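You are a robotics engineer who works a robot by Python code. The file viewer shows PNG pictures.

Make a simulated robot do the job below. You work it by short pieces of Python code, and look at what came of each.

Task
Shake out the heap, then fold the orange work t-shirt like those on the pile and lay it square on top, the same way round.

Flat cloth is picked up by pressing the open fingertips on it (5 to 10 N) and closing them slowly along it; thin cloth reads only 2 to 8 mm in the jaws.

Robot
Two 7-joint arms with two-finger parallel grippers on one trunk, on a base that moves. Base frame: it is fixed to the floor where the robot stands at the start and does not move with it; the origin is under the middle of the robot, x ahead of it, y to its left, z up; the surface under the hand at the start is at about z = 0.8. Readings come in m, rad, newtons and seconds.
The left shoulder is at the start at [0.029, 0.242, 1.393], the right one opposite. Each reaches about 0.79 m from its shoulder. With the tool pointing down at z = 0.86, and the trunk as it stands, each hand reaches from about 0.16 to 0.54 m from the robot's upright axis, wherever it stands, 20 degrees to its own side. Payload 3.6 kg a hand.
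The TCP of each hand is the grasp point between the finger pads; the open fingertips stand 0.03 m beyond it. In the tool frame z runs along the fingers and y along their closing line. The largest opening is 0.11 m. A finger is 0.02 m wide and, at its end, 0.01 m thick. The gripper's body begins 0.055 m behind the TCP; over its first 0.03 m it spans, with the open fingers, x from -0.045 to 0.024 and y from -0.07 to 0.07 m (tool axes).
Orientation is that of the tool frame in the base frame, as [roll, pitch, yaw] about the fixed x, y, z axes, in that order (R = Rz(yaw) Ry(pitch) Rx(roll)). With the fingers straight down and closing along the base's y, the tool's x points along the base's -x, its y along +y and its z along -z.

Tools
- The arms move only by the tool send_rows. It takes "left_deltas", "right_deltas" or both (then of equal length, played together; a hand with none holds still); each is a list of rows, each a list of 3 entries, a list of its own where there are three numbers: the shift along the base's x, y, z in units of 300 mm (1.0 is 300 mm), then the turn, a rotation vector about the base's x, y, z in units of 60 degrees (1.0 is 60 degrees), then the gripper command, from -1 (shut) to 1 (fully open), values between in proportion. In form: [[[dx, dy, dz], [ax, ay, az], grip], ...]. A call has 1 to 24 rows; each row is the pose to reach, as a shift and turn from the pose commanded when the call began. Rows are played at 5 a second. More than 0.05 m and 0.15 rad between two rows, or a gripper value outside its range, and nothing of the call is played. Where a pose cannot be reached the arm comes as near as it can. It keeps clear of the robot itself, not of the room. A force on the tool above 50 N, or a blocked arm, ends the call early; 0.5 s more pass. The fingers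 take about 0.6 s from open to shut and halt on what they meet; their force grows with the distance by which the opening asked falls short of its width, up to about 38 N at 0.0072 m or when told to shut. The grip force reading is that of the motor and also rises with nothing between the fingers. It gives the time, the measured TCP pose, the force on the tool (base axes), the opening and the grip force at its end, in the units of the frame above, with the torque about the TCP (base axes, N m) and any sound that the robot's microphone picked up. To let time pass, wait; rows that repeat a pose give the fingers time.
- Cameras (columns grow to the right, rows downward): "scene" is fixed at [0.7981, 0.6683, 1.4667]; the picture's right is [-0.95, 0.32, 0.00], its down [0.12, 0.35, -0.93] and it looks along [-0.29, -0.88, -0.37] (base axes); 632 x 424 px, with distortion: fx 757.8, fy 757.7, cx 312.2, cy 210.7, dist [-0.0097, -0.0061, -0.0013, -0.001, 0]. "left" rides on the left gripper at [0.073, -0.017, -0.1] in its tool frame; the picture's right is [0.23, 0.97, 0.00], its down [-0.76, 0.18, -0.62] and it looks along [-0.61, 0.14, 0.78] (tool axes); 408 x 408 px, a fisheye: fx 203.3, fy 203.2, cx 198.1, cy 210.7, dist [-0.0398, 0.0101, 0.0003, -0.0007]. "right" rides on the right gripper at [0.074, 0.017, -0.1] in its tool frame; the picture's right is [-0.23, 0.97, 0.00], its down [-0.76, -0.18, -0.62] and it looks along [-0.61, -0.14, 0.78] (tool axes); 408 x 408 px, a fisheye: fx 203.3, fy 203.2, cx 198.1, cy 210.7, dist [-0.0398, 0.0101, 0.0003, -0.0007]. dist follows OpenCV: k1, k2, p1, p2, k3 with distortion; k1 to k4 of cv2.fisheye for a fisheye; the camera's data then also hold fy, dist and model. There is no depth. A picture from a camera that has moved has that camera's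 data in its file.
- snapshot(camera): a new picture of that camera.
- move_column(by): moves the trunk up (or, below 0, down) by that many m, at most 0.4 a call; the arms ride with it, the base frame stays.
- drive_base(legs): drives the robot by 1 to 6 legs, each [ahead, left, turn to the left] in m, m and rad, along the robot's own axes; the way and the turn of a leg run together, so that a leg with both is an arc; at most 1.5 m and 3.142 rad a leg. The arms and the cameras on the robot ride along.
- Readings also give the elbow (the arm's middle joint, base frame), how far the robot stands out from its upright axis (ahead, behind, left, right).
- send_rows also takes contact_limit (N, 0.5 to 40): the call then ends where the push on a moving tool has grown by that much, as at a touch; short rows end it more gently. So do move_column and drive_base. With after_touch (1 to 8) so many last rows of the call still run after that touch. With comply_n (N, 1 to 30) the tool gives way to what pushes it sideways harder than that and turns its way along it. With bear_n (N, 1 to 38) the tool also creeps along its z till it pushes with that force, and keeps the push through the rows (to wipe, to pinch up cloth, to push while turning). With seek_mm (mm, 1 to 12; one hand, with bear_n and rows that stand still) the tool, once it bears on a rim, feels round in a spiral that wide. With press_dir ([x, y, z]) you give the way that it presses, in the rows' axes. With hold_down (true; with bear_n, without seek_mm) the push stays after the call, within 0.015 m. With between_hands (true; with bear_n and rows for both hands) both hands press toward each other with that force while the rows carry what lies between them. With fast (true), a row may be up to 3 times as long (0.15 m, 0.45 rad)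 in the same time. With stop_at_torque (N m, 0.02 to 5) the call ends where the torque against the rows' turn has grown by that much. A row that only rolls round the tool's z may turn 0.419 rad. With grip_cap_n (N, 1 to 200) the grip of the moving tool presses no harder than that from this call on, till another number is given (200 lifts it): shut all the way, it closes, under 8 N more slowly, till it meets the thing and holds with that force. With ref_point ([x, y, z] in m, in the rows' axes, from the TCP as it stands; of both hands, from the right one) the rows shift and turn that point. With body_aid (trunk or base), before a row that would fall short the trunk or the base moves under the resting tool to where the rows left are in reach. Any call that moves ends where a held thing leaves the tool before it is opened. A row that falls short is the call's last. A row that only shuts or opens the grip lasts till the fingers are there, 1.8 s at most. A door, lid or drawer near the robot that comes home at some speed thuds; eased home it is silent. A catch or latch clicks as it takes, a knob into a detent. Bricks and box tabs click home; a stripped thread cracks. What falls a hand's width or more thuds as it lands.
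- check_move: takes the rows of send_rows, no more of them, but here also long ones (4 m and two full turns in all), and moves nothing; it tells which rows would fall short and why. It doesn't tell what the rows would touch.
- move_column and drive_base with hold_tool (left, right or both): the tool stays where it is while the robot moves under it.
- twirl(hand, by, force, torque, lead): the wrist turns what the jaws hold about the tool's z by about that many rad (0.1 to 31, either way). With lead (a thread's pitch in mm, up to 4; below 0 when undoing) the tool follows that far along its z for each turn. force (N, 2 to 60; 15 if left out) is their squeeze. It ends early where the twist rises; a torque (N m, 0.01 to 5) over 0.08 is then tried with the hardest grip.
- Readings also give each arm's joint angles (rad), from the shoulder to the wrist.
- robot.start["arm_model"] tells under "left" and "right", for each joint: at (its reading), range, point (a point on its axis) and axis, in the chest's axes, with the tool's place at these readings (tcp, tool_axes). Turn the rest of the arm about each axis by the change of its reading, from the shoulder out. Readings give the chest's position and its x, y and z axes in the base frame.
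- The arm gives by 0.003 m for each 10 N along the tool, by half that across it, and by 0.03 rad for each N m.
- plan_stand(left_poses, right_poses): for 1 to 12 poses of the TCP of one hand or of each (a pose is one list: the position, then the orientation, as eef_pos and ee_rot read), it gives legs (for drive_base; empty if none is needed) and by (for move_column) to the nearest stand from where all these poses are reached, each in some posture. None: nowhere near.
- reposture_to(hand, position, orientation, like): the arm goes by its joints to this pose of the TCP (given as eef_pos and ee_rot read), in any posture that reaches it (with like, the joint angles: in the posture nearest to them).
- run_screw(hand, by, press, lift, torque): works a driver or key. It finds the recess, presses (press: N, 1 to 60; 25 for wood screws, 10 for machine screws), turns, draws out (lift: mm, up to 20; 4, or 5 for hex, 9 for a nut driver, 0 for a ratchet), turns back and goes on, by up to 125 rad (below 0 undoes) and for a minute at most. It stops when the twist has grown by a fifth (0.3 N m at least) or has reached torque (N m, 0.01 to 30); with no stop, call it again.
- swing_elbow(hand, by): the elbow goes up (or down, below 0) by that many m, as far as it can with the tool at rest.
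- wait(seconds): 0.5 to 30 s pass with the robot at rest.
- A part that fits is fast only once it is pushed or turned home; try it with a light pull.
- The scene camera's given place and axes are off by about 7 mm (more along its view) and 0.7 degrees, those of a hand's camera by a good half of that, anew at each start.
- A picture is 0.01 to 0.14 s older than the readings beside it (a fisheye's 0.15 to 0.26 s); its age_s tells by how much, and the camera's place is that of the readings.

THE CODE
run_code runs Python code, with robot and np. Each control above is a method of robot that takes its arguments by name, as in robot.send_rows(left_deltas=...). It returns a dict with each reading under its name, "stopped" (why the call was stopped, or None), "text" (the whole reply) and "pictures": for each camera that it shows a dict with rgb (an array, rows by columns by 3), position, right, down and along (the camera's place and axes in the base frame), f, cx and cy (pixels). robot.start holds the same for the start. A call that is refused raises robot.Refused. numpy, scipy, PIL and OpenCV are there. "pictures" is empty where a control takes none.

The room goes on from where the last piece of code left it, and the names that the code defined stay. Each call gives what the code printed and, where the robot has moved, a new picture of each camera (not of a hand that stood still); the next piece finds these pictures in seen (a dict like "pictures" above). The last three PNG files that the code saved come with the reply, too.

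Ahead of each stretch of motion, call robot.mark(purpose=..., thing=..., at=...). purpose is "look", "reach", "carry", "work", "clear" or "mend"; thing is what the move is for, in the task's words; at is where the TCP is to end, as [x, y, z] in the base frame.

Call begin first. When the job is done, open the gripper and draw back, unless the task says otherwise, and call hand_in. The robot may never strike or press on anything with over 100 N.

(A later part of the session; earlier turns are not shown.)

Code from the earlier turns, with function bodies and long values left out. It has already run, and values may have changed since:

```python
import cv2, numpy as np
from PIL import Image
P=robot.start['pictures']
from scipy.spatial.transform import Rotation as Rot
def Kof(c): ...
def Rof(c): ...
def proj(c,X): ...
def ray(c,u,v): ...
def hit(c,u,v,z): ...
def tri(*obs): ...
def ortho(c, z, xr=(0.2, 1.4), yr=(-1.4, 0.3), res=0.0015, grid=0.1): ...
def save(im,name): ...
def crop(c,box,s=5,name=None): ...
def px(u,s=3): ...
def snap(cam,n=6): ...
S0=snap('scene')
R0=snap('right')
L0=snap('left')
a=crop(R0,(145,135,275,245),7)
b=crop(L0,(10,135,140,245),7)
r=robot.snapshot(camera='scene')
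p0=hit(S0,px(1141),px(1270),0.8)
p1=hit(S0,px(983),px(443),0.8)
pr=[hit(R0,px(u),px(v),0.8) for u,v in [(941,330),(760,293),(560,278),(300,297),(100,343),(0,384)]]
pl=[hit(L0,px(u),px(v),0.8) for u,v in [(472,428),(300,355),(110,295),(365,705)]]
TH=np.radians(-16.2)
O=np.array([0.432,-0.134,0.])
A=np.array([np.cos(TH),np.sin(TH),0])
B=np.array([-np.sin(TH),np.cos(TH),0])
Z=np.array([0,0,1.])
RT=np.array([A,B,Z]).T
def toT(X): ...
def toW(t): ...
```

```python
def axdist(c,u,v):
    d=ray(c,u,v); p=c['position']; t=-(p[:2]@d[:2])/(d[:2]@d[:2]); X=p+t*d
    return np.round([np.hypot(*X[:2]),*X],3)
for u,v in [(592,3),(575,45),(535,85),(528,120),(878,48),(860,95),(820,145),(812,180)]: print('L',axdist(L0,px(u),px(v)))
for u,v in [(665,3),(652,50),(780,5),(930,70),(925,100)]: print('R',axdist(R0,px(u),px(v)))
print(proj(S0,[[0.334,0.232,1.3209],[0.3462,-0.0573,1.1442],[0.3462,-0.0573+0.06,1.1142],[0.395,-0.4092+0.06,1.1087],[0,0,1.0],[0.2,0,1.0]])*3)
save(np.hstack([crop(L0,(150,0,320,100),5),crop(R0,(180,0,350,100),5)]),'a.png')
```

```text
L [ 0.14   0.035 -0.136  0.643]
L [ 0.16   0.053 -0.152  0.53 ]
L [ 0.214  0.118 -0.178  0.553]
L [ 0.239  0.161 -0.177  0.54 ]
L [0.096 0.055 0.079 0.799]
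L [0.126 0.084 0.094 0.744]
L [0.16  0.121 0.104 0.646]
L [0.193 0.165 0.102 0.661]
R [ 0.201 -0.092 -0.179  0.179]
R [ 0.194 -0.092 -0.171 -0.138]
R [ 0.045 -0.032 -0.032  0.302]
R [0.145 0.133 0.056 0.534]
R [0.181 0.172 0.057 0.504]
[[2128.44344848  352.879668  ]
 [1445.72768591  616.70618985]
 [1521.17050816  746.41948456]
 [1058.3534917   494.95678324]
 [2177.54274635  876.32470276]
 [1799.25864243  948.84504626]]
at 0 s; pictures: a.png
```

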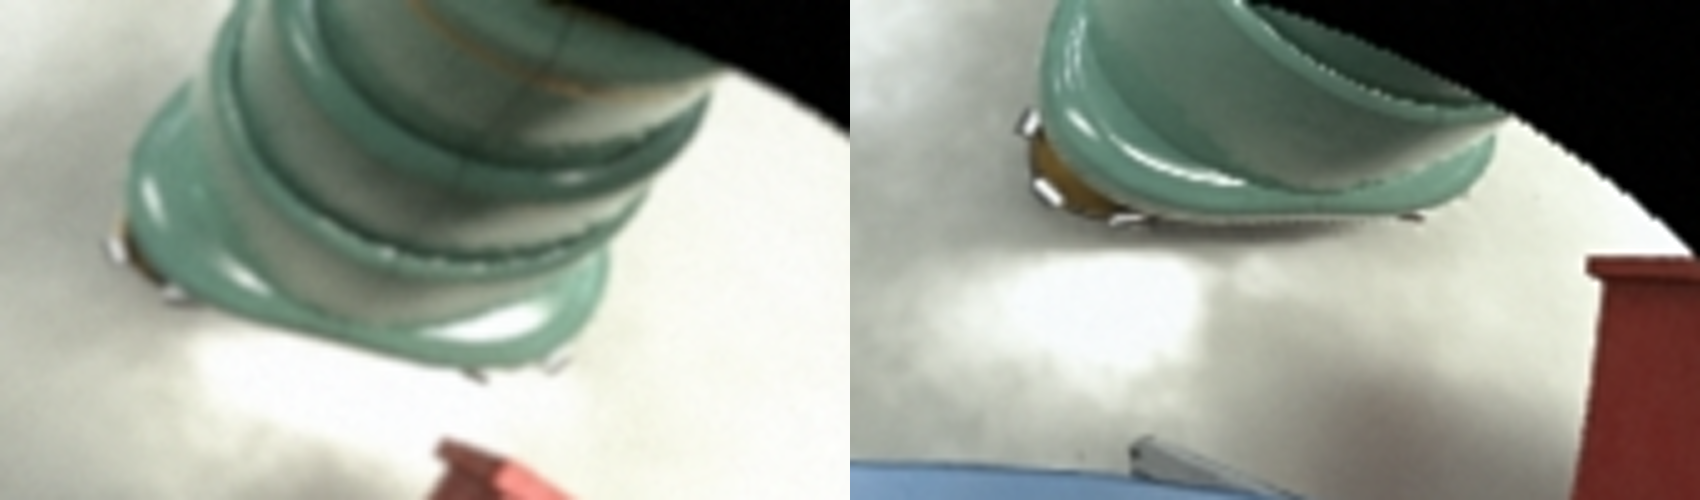

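```python
ST=dict(robot.start)
def upd(r):
    global ST
    for k,v in r.items():
        if k not in('pictures',): ST[k]=v
    return r
def pos(h): return np.array(ST[h+'_eef_pos'],float)
def rot(h): return Rot.from_euler('xyz',ST[h+'_ee_rot'])
def posT(h): return toT(pos(h))
def baseT():
    x,y,t=ST['robot x, y, heading']; p=toT([x,y,0]); return np.array([p[0],p[1],t-TH])
def status():
    print('stopped',ST.get('stopped'),'t',ST.get('clock'),'base',baseT().round(3),'chest z',ST['chest position'][2])
    for h in('left','right'):
        M=RT.T@rot(h).as_matrix()
        print(h,'T',posT(h).round(4),'z',M[:,2].round(2),'y',M[:,1].round(2),'F',(np.array(ST[h+'_force'])@RT).round(1),'w',ST[h+'_gripper_width'],'gf',ST[h+'_finger_force'],'elb',toT(ST[h+'_elbow']).round(2),'q',np.round(ST[h+'_joint angles'],2))
def legto(a,b,hd=0.):
    x,y,t=ST['robot x, y, heading']; W=toW([a,b,0]); d=W[:2]-[x,y]; dt=hd+TH-t
    tm=t+dt/2; s=np.sinc(dt/2/np.pi)
    return [float((d[0]*np.cos(tm)+d[1]*np.sin(tm))/s),float((-d[0]*np.sin(tm)+d[1]*np.cos(tm))/s),float(dt)]
lg=legto(-0.28,-0.37); print(lg)
robot.mark(purpose='reach',thing='heap',at=toW([0.065,-0.43,1.144]).tolist())
r=upd(robot.drive_base(legs=[lg])); print(r['text']); status()
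```

```text
[0.11679564452110501, -0.40115731112392294, -0.2787433388230814]
clock: 3.6
left_eef_pos: [0.3773, -0.5615, 1.1444]
left_ee_rot: [-3.14, 0.007, 2.864]
left_force: [-0.5, 0.2, -0.7]
left_wrist_torque: [-0.01, -0.06, -0.01]
left_gripper_width: 0.1102
left_finger_force: 0.0
left_joint angles: [1.36, 0.063, -1.517, 1.71, 2.004, -2.012, 2.302]
left_elbow: [0.4449, -0.2821, 1.3211]
right_eef_pos: [0.3274, -0.9138, 1.1396]
right_ee_rot: [3.136, 0.0, 2.869]
right_force: [0.0, 0.1, 0.0]
right_wrist_torque: [0.0, 0.0, 0.0]
right_gripper_width: 0.1102
right_finger_force: 0.1
right_joint angles: [0.904, -0.291, 0.942, 1.855, 0.892, 2.848, 0.658]
right_elbow: [0.2771, -0.657, 1.2111]
trunk travel left (down, up): [-0.507, 0.257]
robot x, y, heading: [0.062, -0.4109, -0.284]
stands out: [0.45, 0.3, 0.3, 0.48]
chest position: [0.0696, -0.4144, 1.3931]
chest axes: [[0.9611, -0.2749, -0.0255], [0.275, 0.9614, -0.0013], [0.0249, -0.0058, 0.9997]]
stopped None t 3.6 base [-0.278 -0.369 -0.001] chest z 1.3931
left T [ 0.0667 -0.4258  1.1444] z [ 0.01 -0.   -1.  ] y [-0.01  1.   -0.  ] F [-0.5  0.1 -0.7] w 0.1102 gf 0.0 elb [ 0.05 -0.14  1.32] q [ 1.36  0.06 -1.52  1.71  2.   -2.01  2.3 ]
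right T [ 0.1171 -0.778   1.1396] z [-0.    0.01 -1.  ] y [-0.01  1.    0.01] F [-0.   0.1  0. ] w 0.1102 gf 0.1 elb [-0.   -0.55  1.21] q [ 0.9  -0.29  0.94  1.86  0.89  2.85  0.66]
at 4 s; pictures: scene, right, left
```

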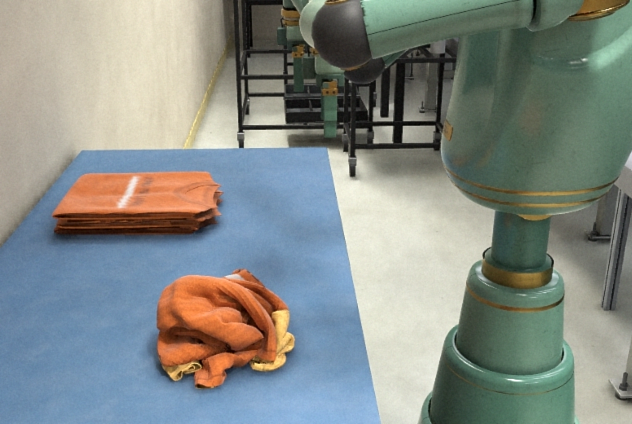

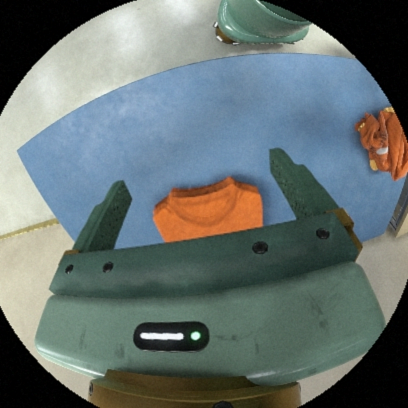

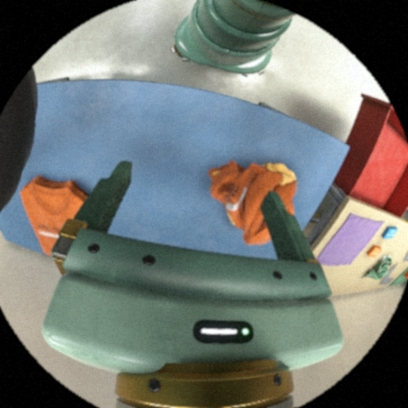

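```python
S1=snap('scene'); R1=snap('right',10); L1=snap('left',12)
def orthoT(c,z,ar=(-0.1,0.8),br=(-1.1,0.1),res=0.001,grid=0.1):
    c2=dict(c); c2['position']=toT(c['position'])
    for k in('right','down','along'): c2[k]=np.asarray(c[k])@RT
    return ortho(c2,z,ar,br,res,grid)
def view(c,target,fov=0.5,n=800,up=(0,0,1)):
    # virtual pinhole camera at c's place that looks at target (table frame); returns a camera dict
    t=toW(target); al=t-c['position']; al/=np.linalg.norm(al)
    u=RT@np.array(up,float); ri=np.cross(al,u); ri/=np.linalg.norm(ri); dn=np.cross(al,ri)
    f=n/2/np.tan(fov/2); g=(np.arange(n)-(n-1)/2)/f; U,V=np.meshgrid(g,g)
    D=al+U[...,None]*ri+V[...,None]*dn
    uv=proj(c,c['position']+D.reshape(-1,3)).astype(np.float32)
    im=cv2.remap(c['rgb'],uv[:,0].reshape(n,n),uv[:,1].reshape(n,n),cv2.INTER_CUBIC)
    return dict(position=c['position'],right=ri,down=dn,along=al,f=f,fy=f,cx=(n-1)/2,cy=(n-1)/2,dist=np.zeros(5),model='radial',rgb=im)
vR=view(R1,[0.24,-0.25,0.85],0.55); vL=view(L1,[0.24,-0.25,0.85],0.7)
save(np.hstack([vR['rgb'],vL['rgb']]),'a.png')
save(orthoT(R1,0.85,(0.1,0.7),(-1.15,-0.55),0.0007,0.05),'b.png')
crop(S1,(300,0,632,424),3,'c.png')
```

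```text
at 4 s; pictures: a.png, b.png, c.png
```

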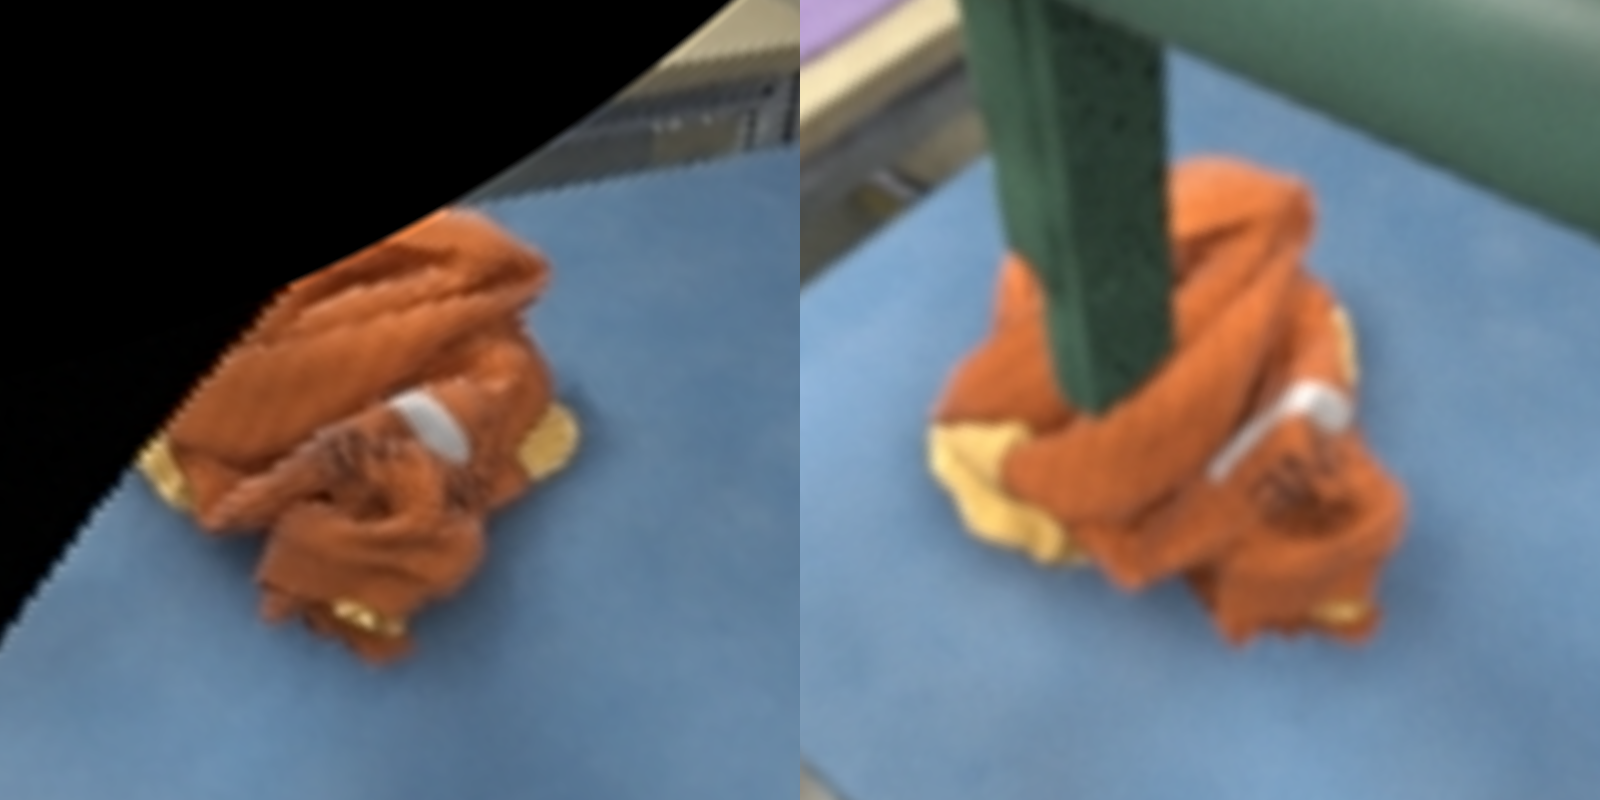

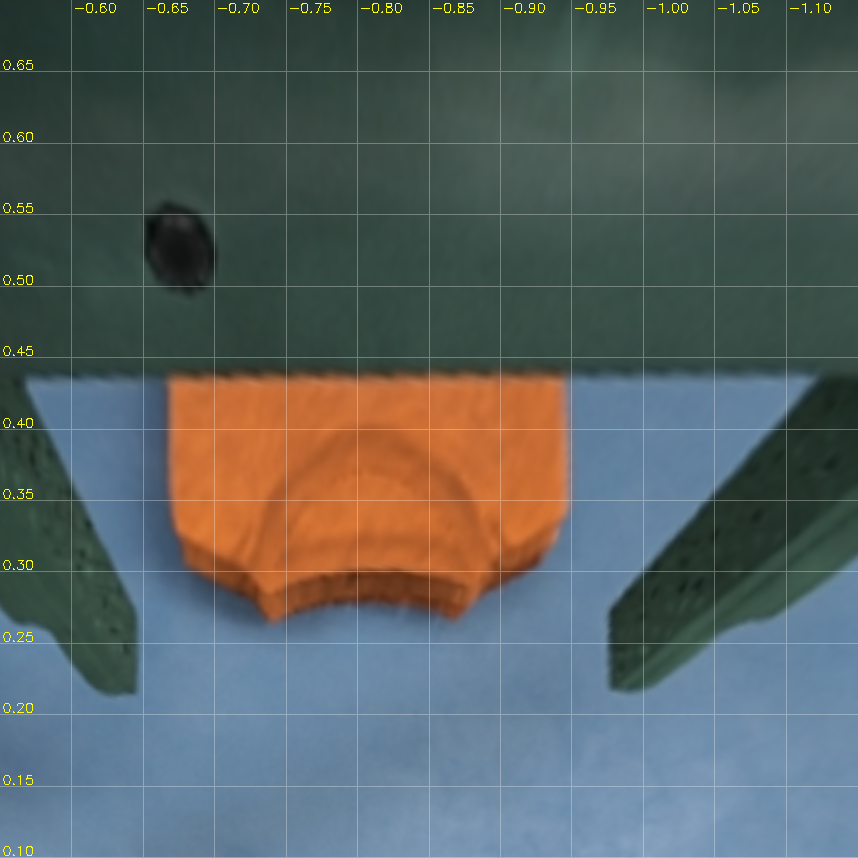

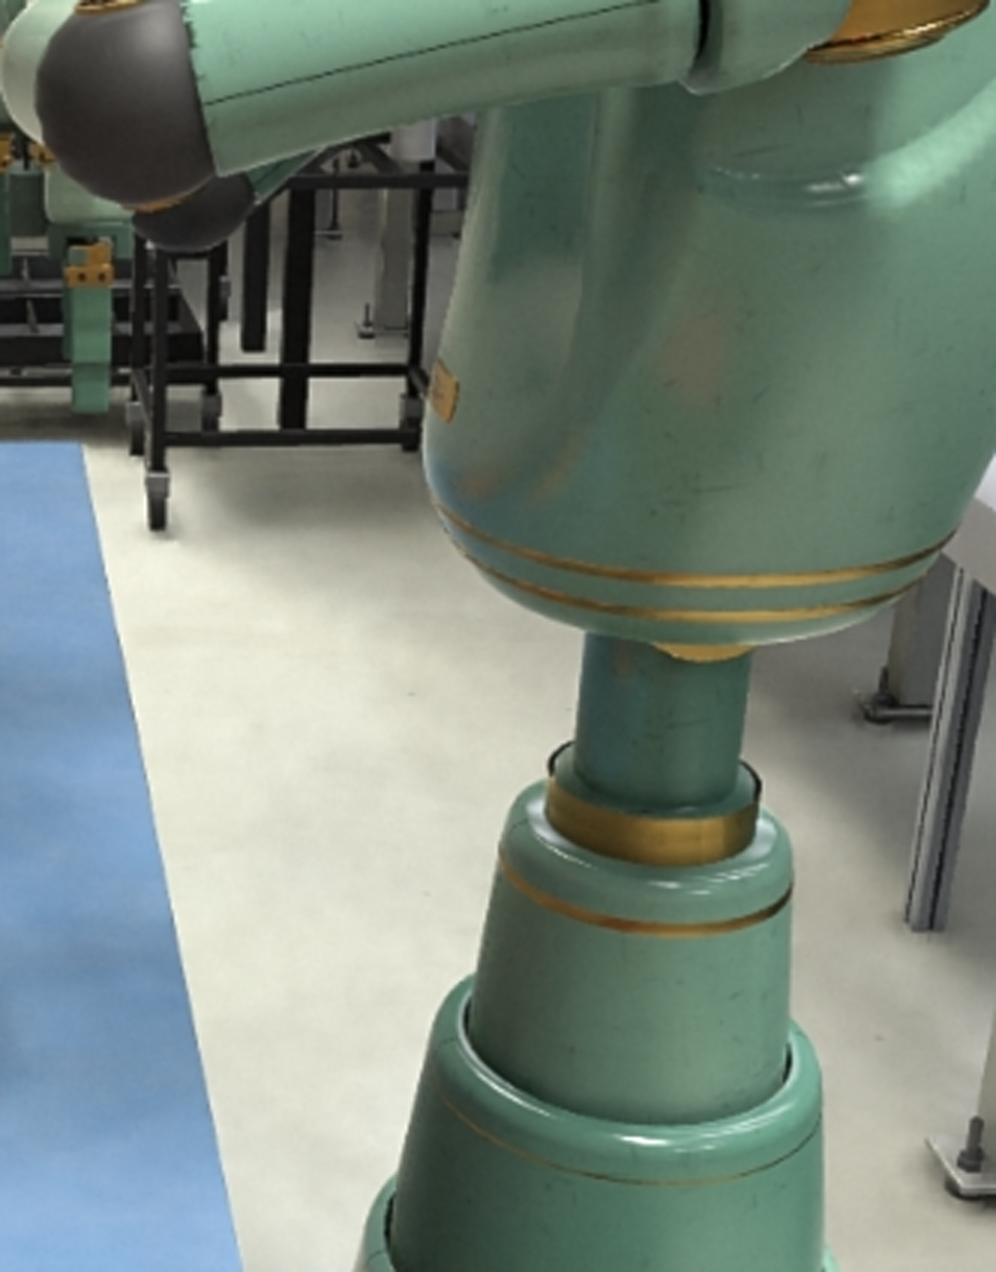

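```python
def grid_px(im,step=100):
    im=np.ascontiguousarray(im.copy())
    for u in range(0,im.shape[1],step):
        cv2.line(im,(u,0),(u,8),(255,255,0),1); cv2.putText(im,str(u),(u+2,20),0,0.4,(255,255,0),1)
    for v in range(step,im.shape[0],step):
        cv2.line(im,(0,v),(8,v),(255,255,0),1); cv2.putText(im,str(v),(10,v+4),0,0.4,(255,255,0),1)
    return im
tg=[0.16,-0.27,0.83]
V=[view(R0,tg,0.6,600,up=(1,0,0)),view(L0,tg,0.5,600),view(L1,tg,0.55,600),view(R1,tg,0.42,600)]
save(np.vstack([np.hstack([grid_px(v['rgb']) for v in V[:2]]),np.hstack([grid_px(v['rgb']) for v in V[2:]])]),'a.png')
```

```text
at 4 s; pictures: a.png
```

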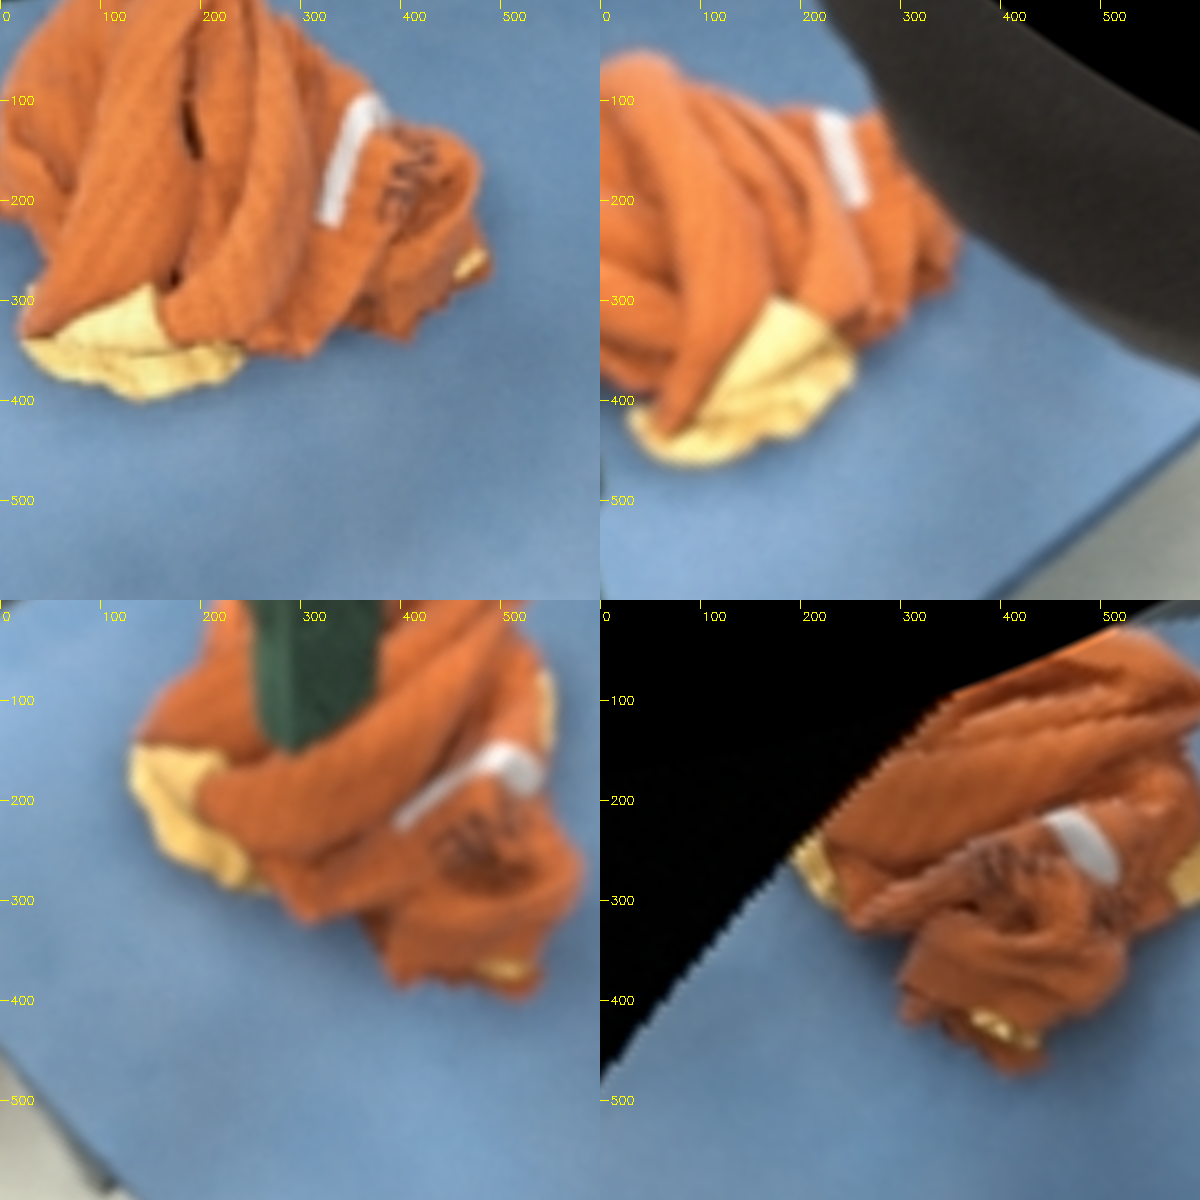

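```python
def triT(*o):
    X,e=tri(*o); return toT(X).round(3),np.round(e,4)
print('corner',triT((V[0],308,352),(V[2],312,318),(V[3],255,328),(V[1],300,325)))
print('yellow start',triT((V[0],245,350),(V[2],268,283),(V[1],252,352)))
print('HPS',triT((V[0],410,338),(V[2],400,390),(V[3],310,420)))
print('label',triT((V[0],472,265),(V[2],503,370),(V[3],405,428)))
print('armpit',triT((V[0],150,286),(V[1],175,298)))
print('bar end',triT((V[0],330,224),(V[1],257,205),(V[2],400,224)))
R00=np.diag([-1.,1,-1])
def ori(yaw=0,tilt=0,roll=0):
    # table-frame heading (deg), tilt of the fingers toward that heading (deg), roll about the fingers (deg; like yaw when upright)
    return Rot.from_matrix(RT@Rot.from_euler('z',yaw,degrees=True).as_matrix()@Rot.from_euler('y',-tilt,degrees=True).as_matrix()@Rot.from_euler('z',roll,degrees=True).as_matrix()@R00)
GR={'left':1.,'right':1.}
def g_of(w): return float(np.clip(2*w/0.11-1,-1,1))
from scipy.interpolate import PchipInterpolator
def path(h,wps,tk,n,ease=True):
    # wps: list of (posT, Rotation or None, grip or None); tk: their times as fractions
    p0=pos(h); r0=rot(h); Pn=[p0]; Rv=[np.zeros(3)]; G=[GR[h]]
    for p,r,g in wps:
        Pn.append(Pn[-1] if p is None else toW(p)); Rv.append(Rv[-1] if r is None else (r*r0.inv()).as_rotvec()); G.append(G[-1] if g is None else g)
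    t=np.r_[0,tk]; s=np.arange(1,n+1)/n
    if ease: s=0.45*s+0.55*(3*s**2-2*s**3)
    Pp=PchipInterpolator(t,np.array(Pn))(s); Rr=PchipInterpolator(t,np.array(Rv))(s); Gg=np.interp(s,t,G)
    return [[((Pp[i]-p0)/0.3).tolist(),(Rr[i]/np.radians(60)).tolist(),float(Gg[i])] for i in range(n)]
def steps(rows):
    Pp=np.array([[0,0,0]]+[r[0] for r in rows])*0.3; Rr=Rot.from_rotvec(np.array([[0,0,0]]+[r[1] for r in rows])*np.radians(60))
    return np.linalg.norm(np.diff(Pp,axis=0),axis=1).max(),(Rr[1:]*Rr[:-1].inv()).magnitude().max()
def autot(h,wps):
    p=pos(h); r=rot(h); L=[]
    for q,s,g in wps:
        q=p if q is None else toW(q); s=r if s is None else s
        L.append(max(np.linalg.norm(q-p)/0.05,(s*r.inv()).magnitude()/0.15,0.3)); p,r=q,s
    return np.cumsum(L)/np.sum(L)
def plan(left=None,right=None,n=None,tk=None,vmax=0.047,wmax=0.14,ease=True):
    W={h:w for h,w in(('left',left),('right',right)) if w is not None}
    for m in([n] if n else range(1,200)):
        rows={h:path(h,w,autot(h,w) if tk is None else tk,m,ease) for h,w in W.items()}
        if n or all(steps(x)[0]<=vmax and steps(x)[1]<=wmax for x in rows.values()): break
    return rows
def check(rows):
    n=len(next(iter(rows.values()))); idx=np.unique(np.linspace(0,n-1,min(n,24)).round().astype(int))
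    r=robot.check_move(**{h+'_deltas':[x[i] for i in idx] for h,x in rows.items()}); print(n,'rows:',r['text'])
def play(rows,**kw):
    n=len(next(iter(rows.values()))); k=int(np.ceil(n/24)); cuts=np.linspace(0,n,k+1).round().astype(int)
    for i0,i1 in zip(cuts[:-1],cuts[1:]):
        args={}
        for h,x in rows.items():
            if i0==0: args[h+'_deltas']=x[i0:i1]
            else:
                pb=np.array(x[i0-1][0]); rb=Rot.from_rotvec(np.array(x[i0-1][1])*np.radians(60))
                args[h+'_deltas']=[[(np.array(q[0])-pb).tolist(),((Rot.from_rotvec(np.array(q[1])*np.radians(60))*rb.inv()).as_rotvec()/np.radians(60)).tolist(),q[2]] for q in x[i0:i1]]
        r=upd(robot.send_rows(**args,**kw))
        for h,x in rows.items(): GR[h]=x[i1-1][2]
        if r['stopped']: print('STOP',r['text']); break
    return r
for yaw in(0,-45,-90,45,90):
    print(yaw); check(plan(left=[([0.15,-0.26,0.95],ori(yaw),0),([0.15,-0.26,0.83],None,None)]))
```

```text
corner (array([ 0.149, -0.272,  0.817]), array([0.0095, 0.0139, 0.0102, 0.0083]))
yellow start (array([ 0.158, -0.242,  0.806]), array([0.0123, 0.0066, 0.0061]))
HPS (array([ 0.157, -0.325,  0.807]), array([0.0067, 0.0118, 0.0053]))
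label (array([ 0.19 , -0.355,  0.823]), array([0.0078, 0.0119, 0.0042]))
armpit (array([ 0.158, -0.202,  0.868]), array([0.0087, 0.0087]))
bar end (array([ 0.202, -0.283,  0.854]), array([0.0129, 0.0066, 0.0067]))
0
11 rows: every row is in reach
-45
13 rows: every row is in reach
-90
22 rows: every row is in reach
45
12 rows: every row is in reach
90
22 rows: every row is in reach
at 4 s; pictures: scene
```

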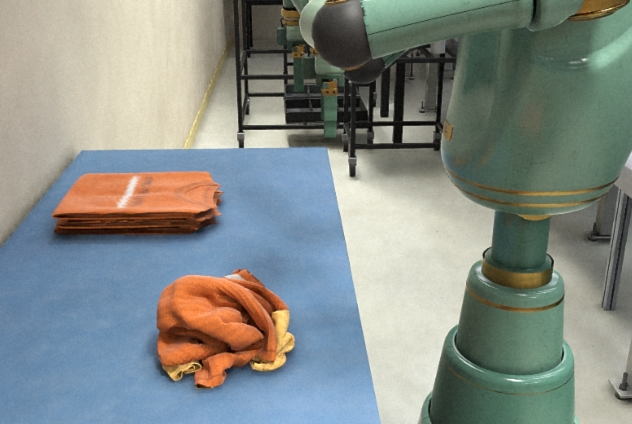

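```python
rows=plan(left=[([0.10,-0.275,0.99],ori(0,12),g_of(0.075)),([0.125,-0.255,0.915],ori(0,15),g_of(0.06))])
check(rows)
robot.mark(purpose='reach',thing='heap',at=toW([0.155,-0.255,0.83]).tolist())
play(rows); status()
L2=snap('left',10); S2=snap('scene'); R2=snap('right',6)
v=view(L2,[0.18,-0.26,0.82],1.2,1000,up=(1,0,0)); save(grid_px(v['rgb']),'a.png'); crop(S2,(140,180,400,400),5,'b.png')
```

```text
8 rows: every row is in reach
stopped None t 6.3 base [-0.278 -0.369 -0.001] chest z 1.3941
left T [ 0.1263 -0.2562  0.9153] z [ 0.26  0.   -0.97] y [-0.  1.  0.] F [ 0.1 -0.3 -0.6] w 0.0601 gf 0.1 elb [-0.04 -0.01  1.2 ] q [ 0.86  0.48 -1.57  1.61  1.03 -1.43  1.72]
right T [ 0.1174 -0.7792  1.1388] z [-0.    0.01 -1.  ] y [-0.01  1.    0.01] F [ 0.1 -0.1 -0.1] w 0.1102 gf 0.1 elb [-0.   -0.55  1.21] q [ 0.9  -0.29  0.94  1.85  0.9   2.85  0.66]
at 6 s; pictures: scene, left, a.png, b.png
```

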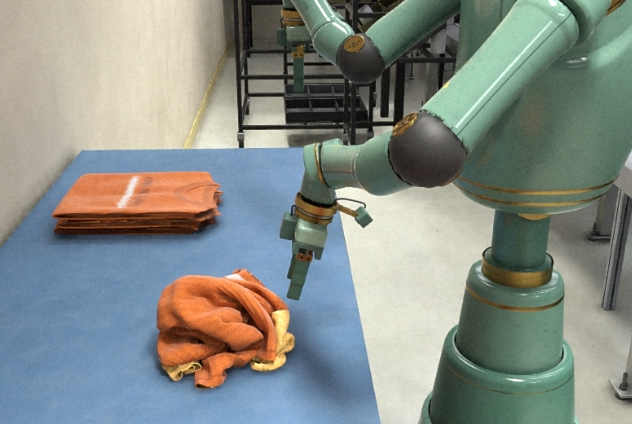

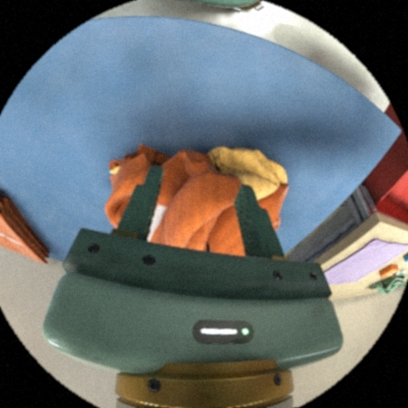

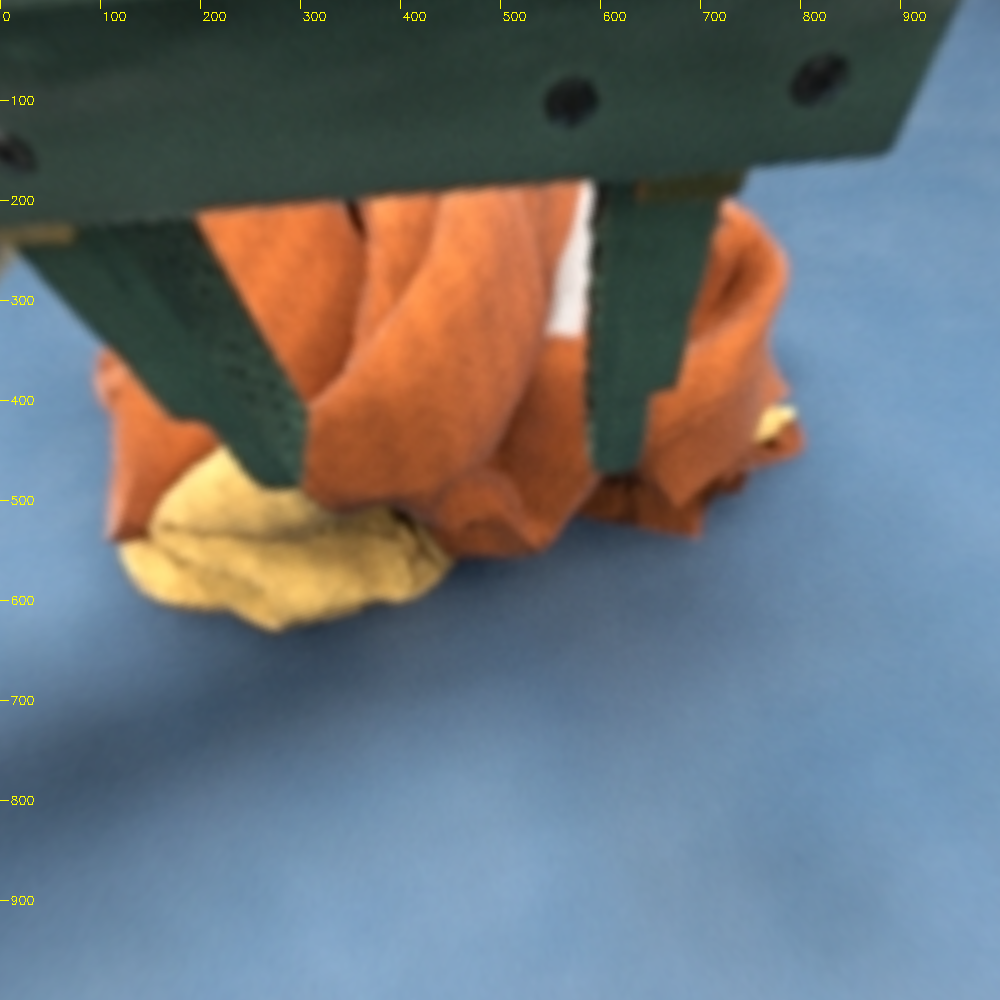

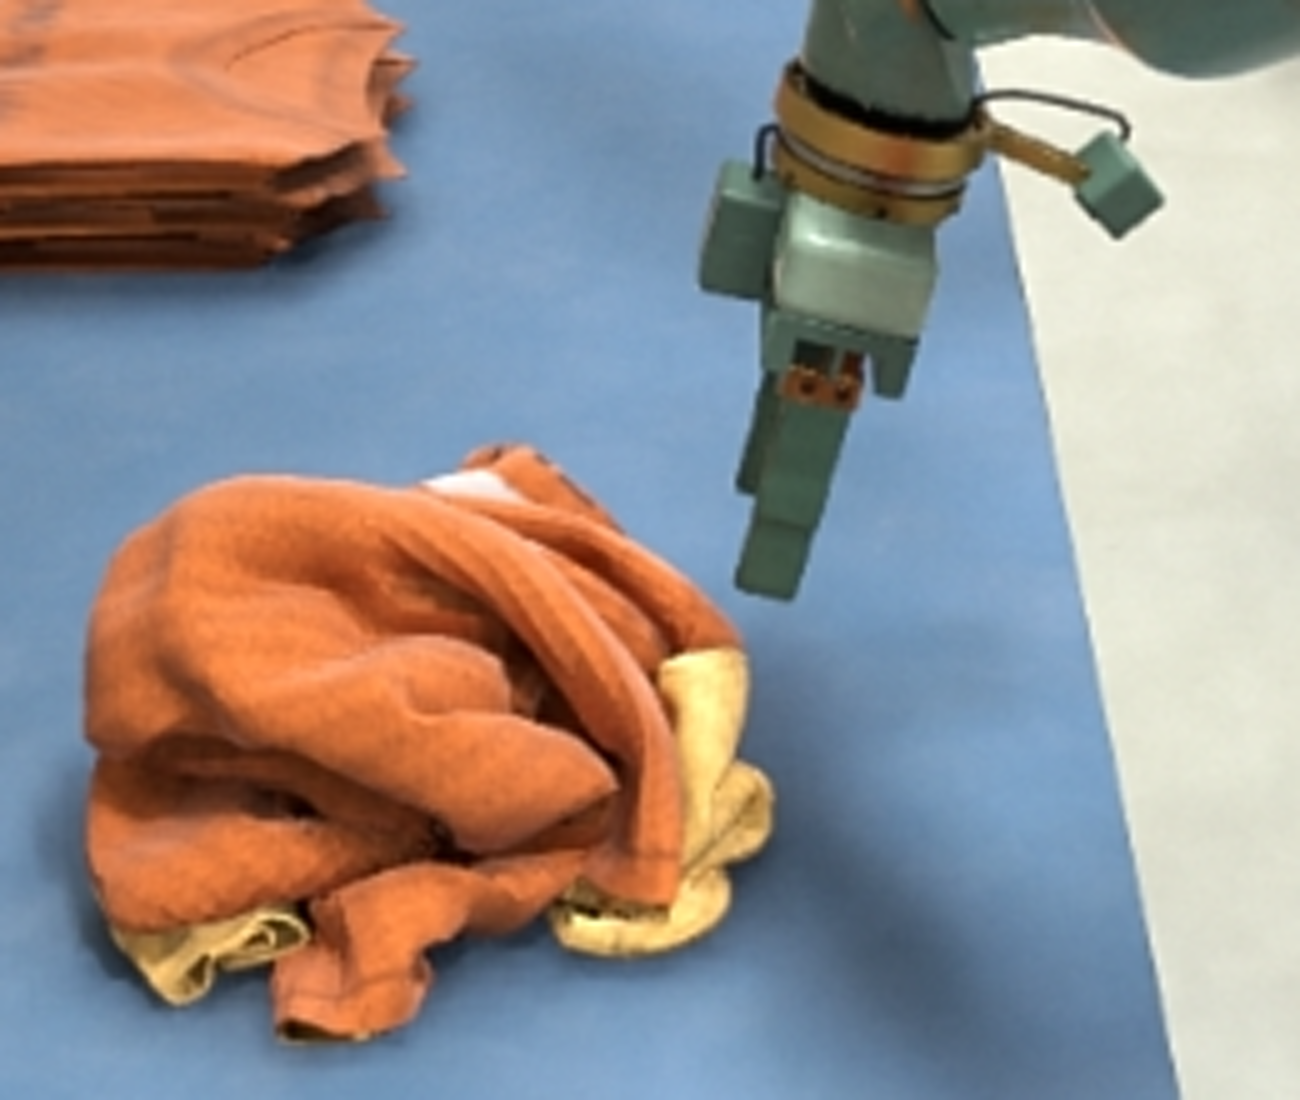

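```python
def toolpts(h,w=None,st=None):
    st=st or ST; p=np.array(st[h+'_eef_pos']); M=Rot.from_euler('xyz',st[h+'_ee_rot']).as_matrix(); w=st[h+'_gripper_width'] if w is None else w
    return np.array([p+M@np.array([x,s*(w/2+d),0.03]) for s in(-1,1) for x in(0.01,-0.01) for d in(0,0.01)])
def overlay(c,pts,box,s=8,col=(255,0,255)):
    im=np.ascontiguousarray(crop(c,box,s))
    for u,v in proj(c,pts): cv2.circle(im,(int((u-box[0]+0.5)*s),int((v-box[1]+0.5)*s)),3,col,-1)
    return im
ST2=dict(ST)
a=overlay(L2,toolpts('left'),(120,140,280,220),8); b=overlay(R2,toolpts('right'),(100,130,300,220),8)
save(grid_px(a),'a.png'); save(grid_px(b),'b.png')
c1=overlay(S2,toolpts('left'),(270,260,330,320),10); c2=overlay(S2,toolpts('right'),(270,50,330,110),10)
c3=overlay(S0,toolpts('left',st=robot.start),(440,195,540,275),7.5); c4=overlay(S0,toolpts('right',st=robot.start),(310,120,390,180),10)
save(np.vstack([np.hstack([grid_px(c1),grid_px(c2),np.zeros((600,350,3),np.uint8)]),np.hstack([grid_px(c3),grid_px(c4)])]),'c.png')
```

```text
at 6 s; pictures: a.png, b.png, c.png
```

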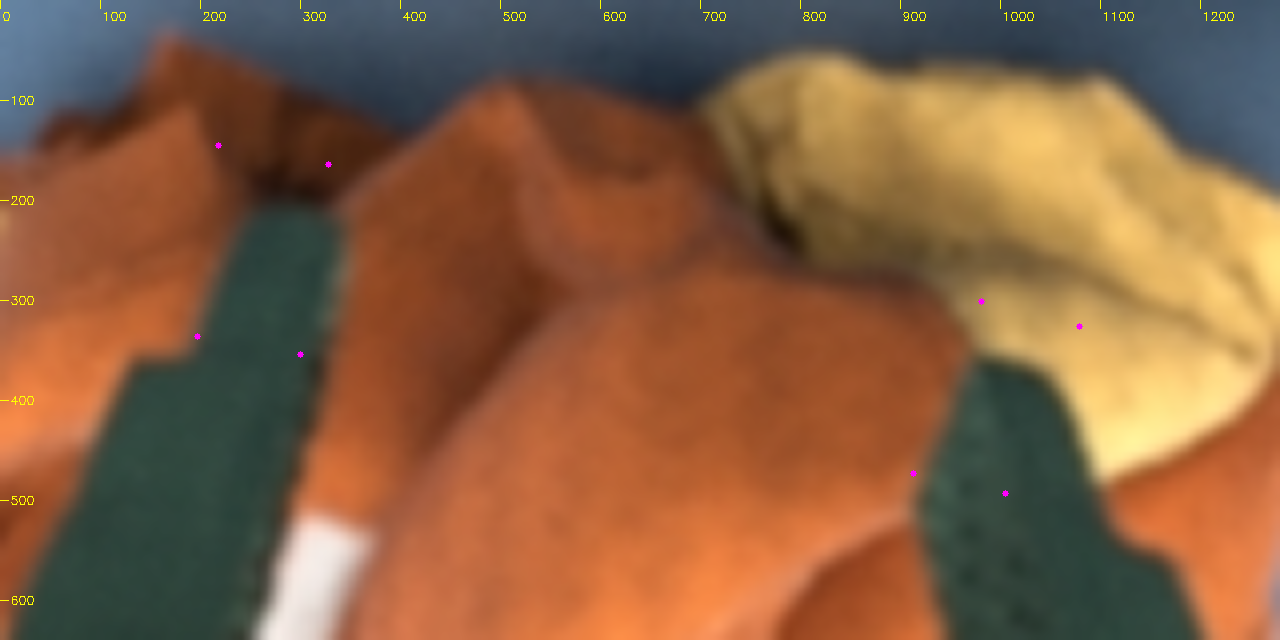

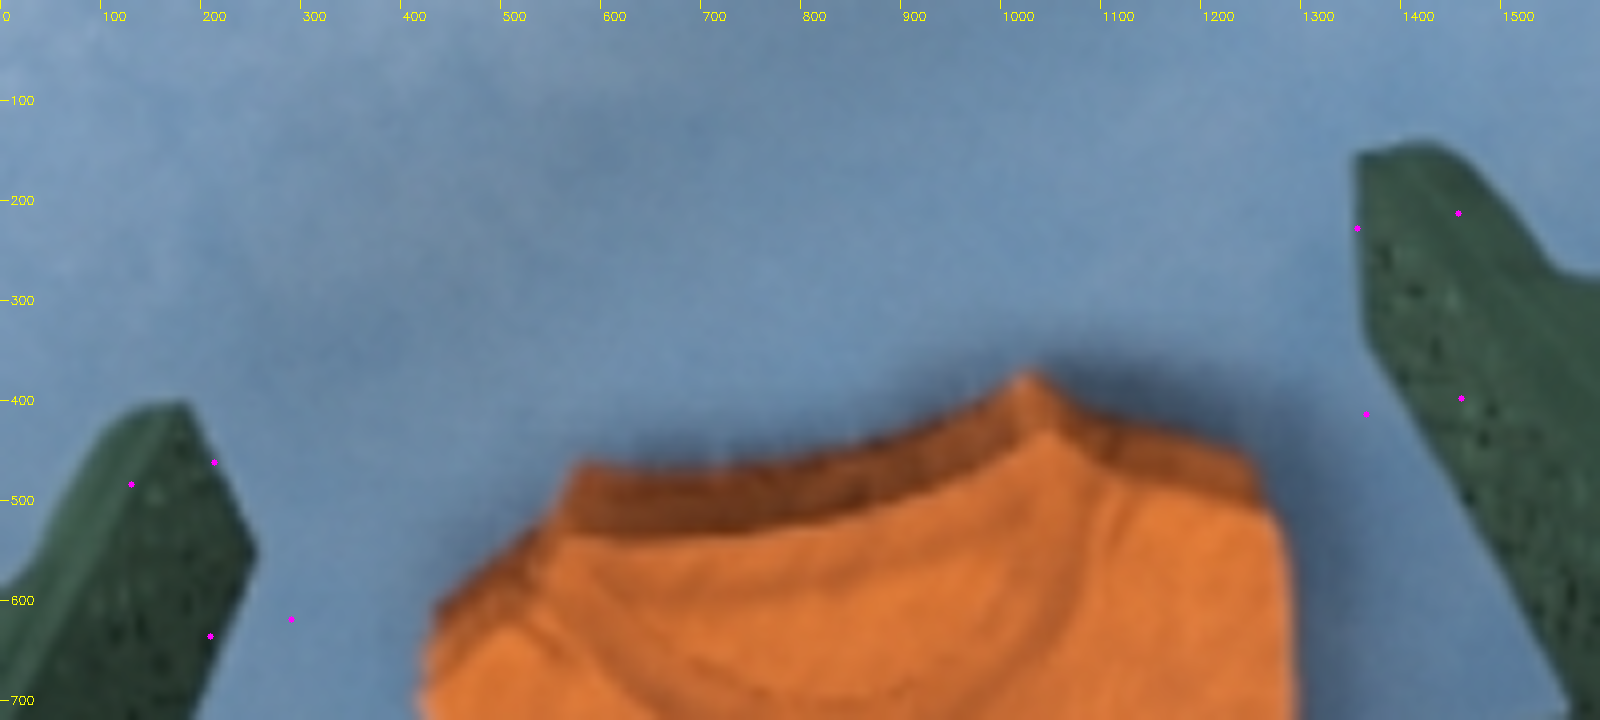

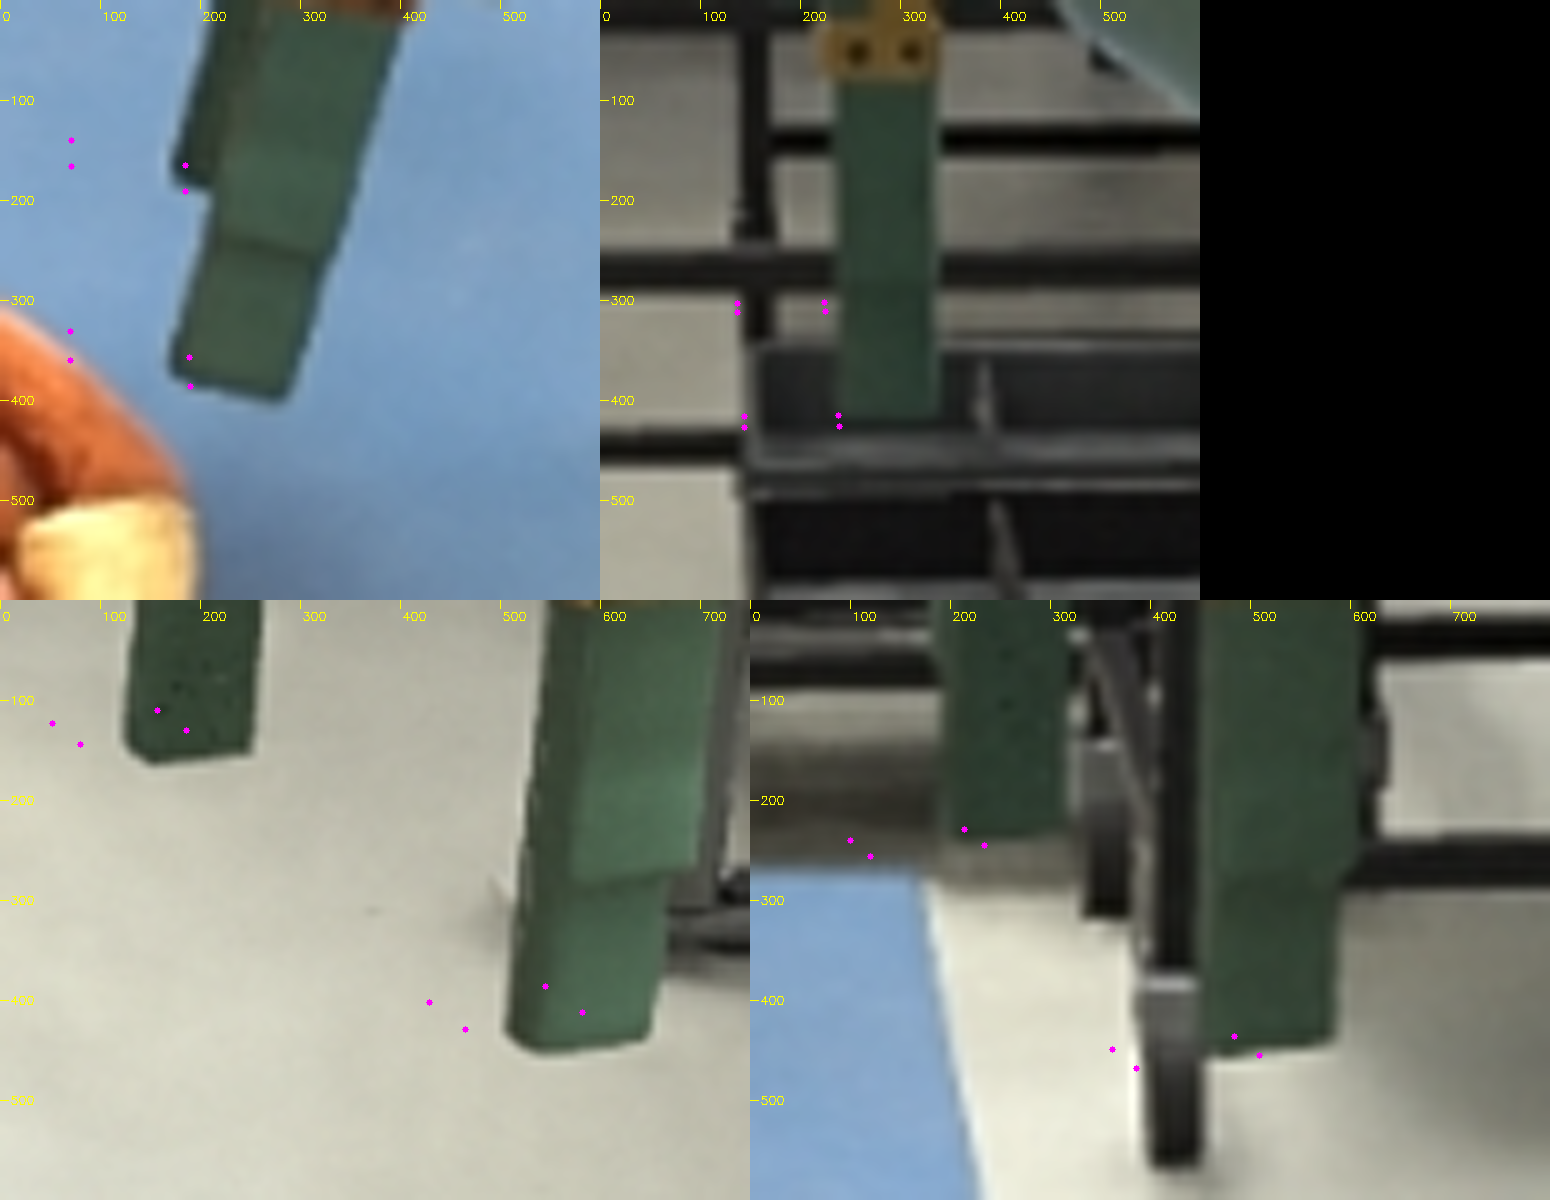

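```python
from scipy.optimize import least_squares
from scipy.ndimage import map_coordinates, gaussian_filter
def corr(c,x):
    c=dict(c); R=Rof(c); c['position']=c['position']+R.T@x[:3]
    R2_=Rot.from_rotvec(x[3:]).as_matrix()@R
    c['right'],c['down'],c['along']=R2_; return c
def tp(h,st,x,ys,d):
    p=np.array(st[h+'_eef_pos']); M=Rot.from_euler('xyz',st[h+'_ee_rot']).as_matrix(); w=st[h+'_gripper_width']
    return p+M@np.array([x,ys*(w/2+d),0.03])
def cp(box,s,u,v): return np.array([box[0]+(u+.5)/s-.5,box[1]+(v+.5)/s-.5])
s0=robot.start
PT=[('scene',S2,tp('left',ST2,0,1,.01),cp((270,260),10,232,394),1.8),('scene',S2,tp('right',ST2,0,1,.01),cp((270,50),10,287,420),1.8),
('scene',S0,tp('left',s0,0,1,.01),cp((440,195),7.5,597,447),2.5),('scene',S0,tp('left',s0,0,-1,0),cp((440,195),7.5,200,158),2.5),
('scene',S0,tp('right',s0,0,1,.01),cp((310,120),10,520,450),2.2),('scene',S0,tp('right',s0,0,-1,0),cp((310,120),10,255,238),2.2),
('left',L2,tp('left',ST2,.01,-1,0),cp((120,140),8,345,208),1.2),('left',L2,tp('left',ST2,.01,1,0),cp((120,140),8,978,350),1.2),('left',L2,tp('left',ST2,-.01,1,0),cp((120,140),8,910,514),1.2),
('right',R2,tp('right',ST2,.01,-1,0),cp((100,130),8,188,398),1.2),('right',R2,tp('right',ST2,-.01,-1,0),cp((100,130),8,260,552),1.2),('right',R2,tp('right',ST2,.01,1,0),cp((100,130),8,1355,153),1.2),('right',R2,tp('right',ST2,-.01,1,0),cp((100,130),8,1365,342),1.2)]
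def edges(name,c):
    im=c['rgb'].astype(float); bl=gaussian_filter((im[...,2]-im[...,0])/(im.sum(2)+30),0.7); out=[]
    E={'near':([[0,b,0.8] for b in np.arange(-1.28,-0.03,0.04)],[1,0,0]),'left':([[a,0,0.8] for a in np.arange(0.03,0.7,0.04)],[0,-1,0]),
       'right':([[a,-1.33,0.8] for a in np.arange(0.03,0.7,0.05)],[0,1,0]),'back':([[0.735,b,0.8] for b in np.arange(-1.28,-0.03,0.06)],[-1,0,0])}
    for e,(pts,nrm) in E.items():
        for p in pts:
            p=np.array(p); tan=np.cross(nrm,[0,0,1]); uv=proj(c,toW([p,p+0.01*tan,p+0.01*np.array(nrm)]))
            if uv.min()<12 or uv[0,0]>im.shape[1]-12 or uv[0,1]>im.shape[0]-12: continue
            t=uv[1]-uv[0]; n=np.array([-t[1],t[0]])/np.linalg.norm(t); n*=np.sign(n@(uv[2]-uv[0]))
            s=np.arange(-11,11,0.25); q=uv[0]+s[:,None]*n; b=map_coordinates(bl,[q[:,1],q[:,0]],order=1); lum=map_coordinates(im.sum(2),[q[:,1],q[:,0]],order=1)
            g=np.gradient(b); i=g.argmax()
            if i<10 or i>len(s)-12 or lum[i-10]<170 or b[i+10]<0.10 or b[i-10]>0.04 or b[i-10]<-0.15: continue
            out.append((name,c,e,q[i]))
    return out
EO=sum([edges(*x) for x in[('scene',S0),('right',R0),('right',R1),('left',L0),('left',L1),('left',L2)]],[])
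from collections import Counter; print(Counter((o[0],o[2]) for o in EO))
IDX={'scene':0,'left':6,'right':12}
ERAY=[Rof(c)@ray(c,*uv) for _,c,_,uv in EO]
TZ=[]
def res(x):
    z,a0,an,bl,br,ab=x[18:]; r=[]
    for n,c,X,uv,sg in PT: r+=list((proj(corr(c,x[IDX[n]:IDX[n]+6]),X)[0]-uv)/sg)
    for (n,c,e,uv),d in zip(EO,ERAY):
        cc=corr(c,x[IDX[n]:IDX[n]+6]); d=Rof(cc).T@d; t=(z-cc['position'][2])/d[2]; p=toT(cc['position']+t*d)
        a=p[0]+an*p[1]; b=p[1]-an*p[0]; err={'near':a-a0,'left':b-bl,'right':b-br,'back':a-ab}[e]
        dT=d@RT; k=0 if e in('near','back') else 1
        r.append(err/(t*np.hypot(1,dT[k]/dT[2])/c['f']*1.5+0.004))
    r+=list(x[:6]/np.r_[.007,.007,.012,[.012]*3])+list(x[6:12]/np.r_[[.004]*3,[.007]*3])+list(x[12:18]/np.r_[[.004]*3,[.007]*3])
    r+=[(z-zz)/0.001 for zz in TZ]
    return np.array(r)
sol=least_squares(res,np.r_[np.zeros(18),0.8,0,0,0,-1.33,0.735],loss='soft_l1',x_scale=0.01)
print(sol.x[:18].reshape(3,6).round(4),sol.x[18:].round(4)); print(res(sol.x)[:26].round(1), np.abs(res(sol.x)[26:-18]).mean())
CAL={n:sol.x[i:i+6] for n,i in IDX.items()}
```

```text
Counter({('right', 'near'): 43, ('scene', 'near'): 32, ('left', 'left'): 20, ('scene', 'right'): 14, ('left', 'near'): 14, ('scene', 'back'): 10, ('left', 'back'): 9, ('right', 'right'): 8, ('right', 'back'): 6, ('right', 'left'): 4})
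[[ 0.0035 -0.0044  0.0053  0.0029  0.014   0.0032]
 [-0.0015 -0.0029 -0.0031 -0.0052 -0.0063  0.0006]
 [ 0.0021  0.0047  0.0042  0.0095  0.0037 -0.0005]] [ 0.7943  0.0068  0.0182  0.0059 -1.3485  0.7469]
[-1.2 -0.8 -0.2  0.  -0.2 -0.3  0.  -0.4  0.7  0.8  0.5  0.7 -0.5  0.4
  0.3 -0.4  0.2 -0.1 -0.1 -0.2  0.6  0.6 -0.2 -0.4  0.   0.1] 0.14097438788364078
at 6 s; pictures: none, as the robot has not moved
```

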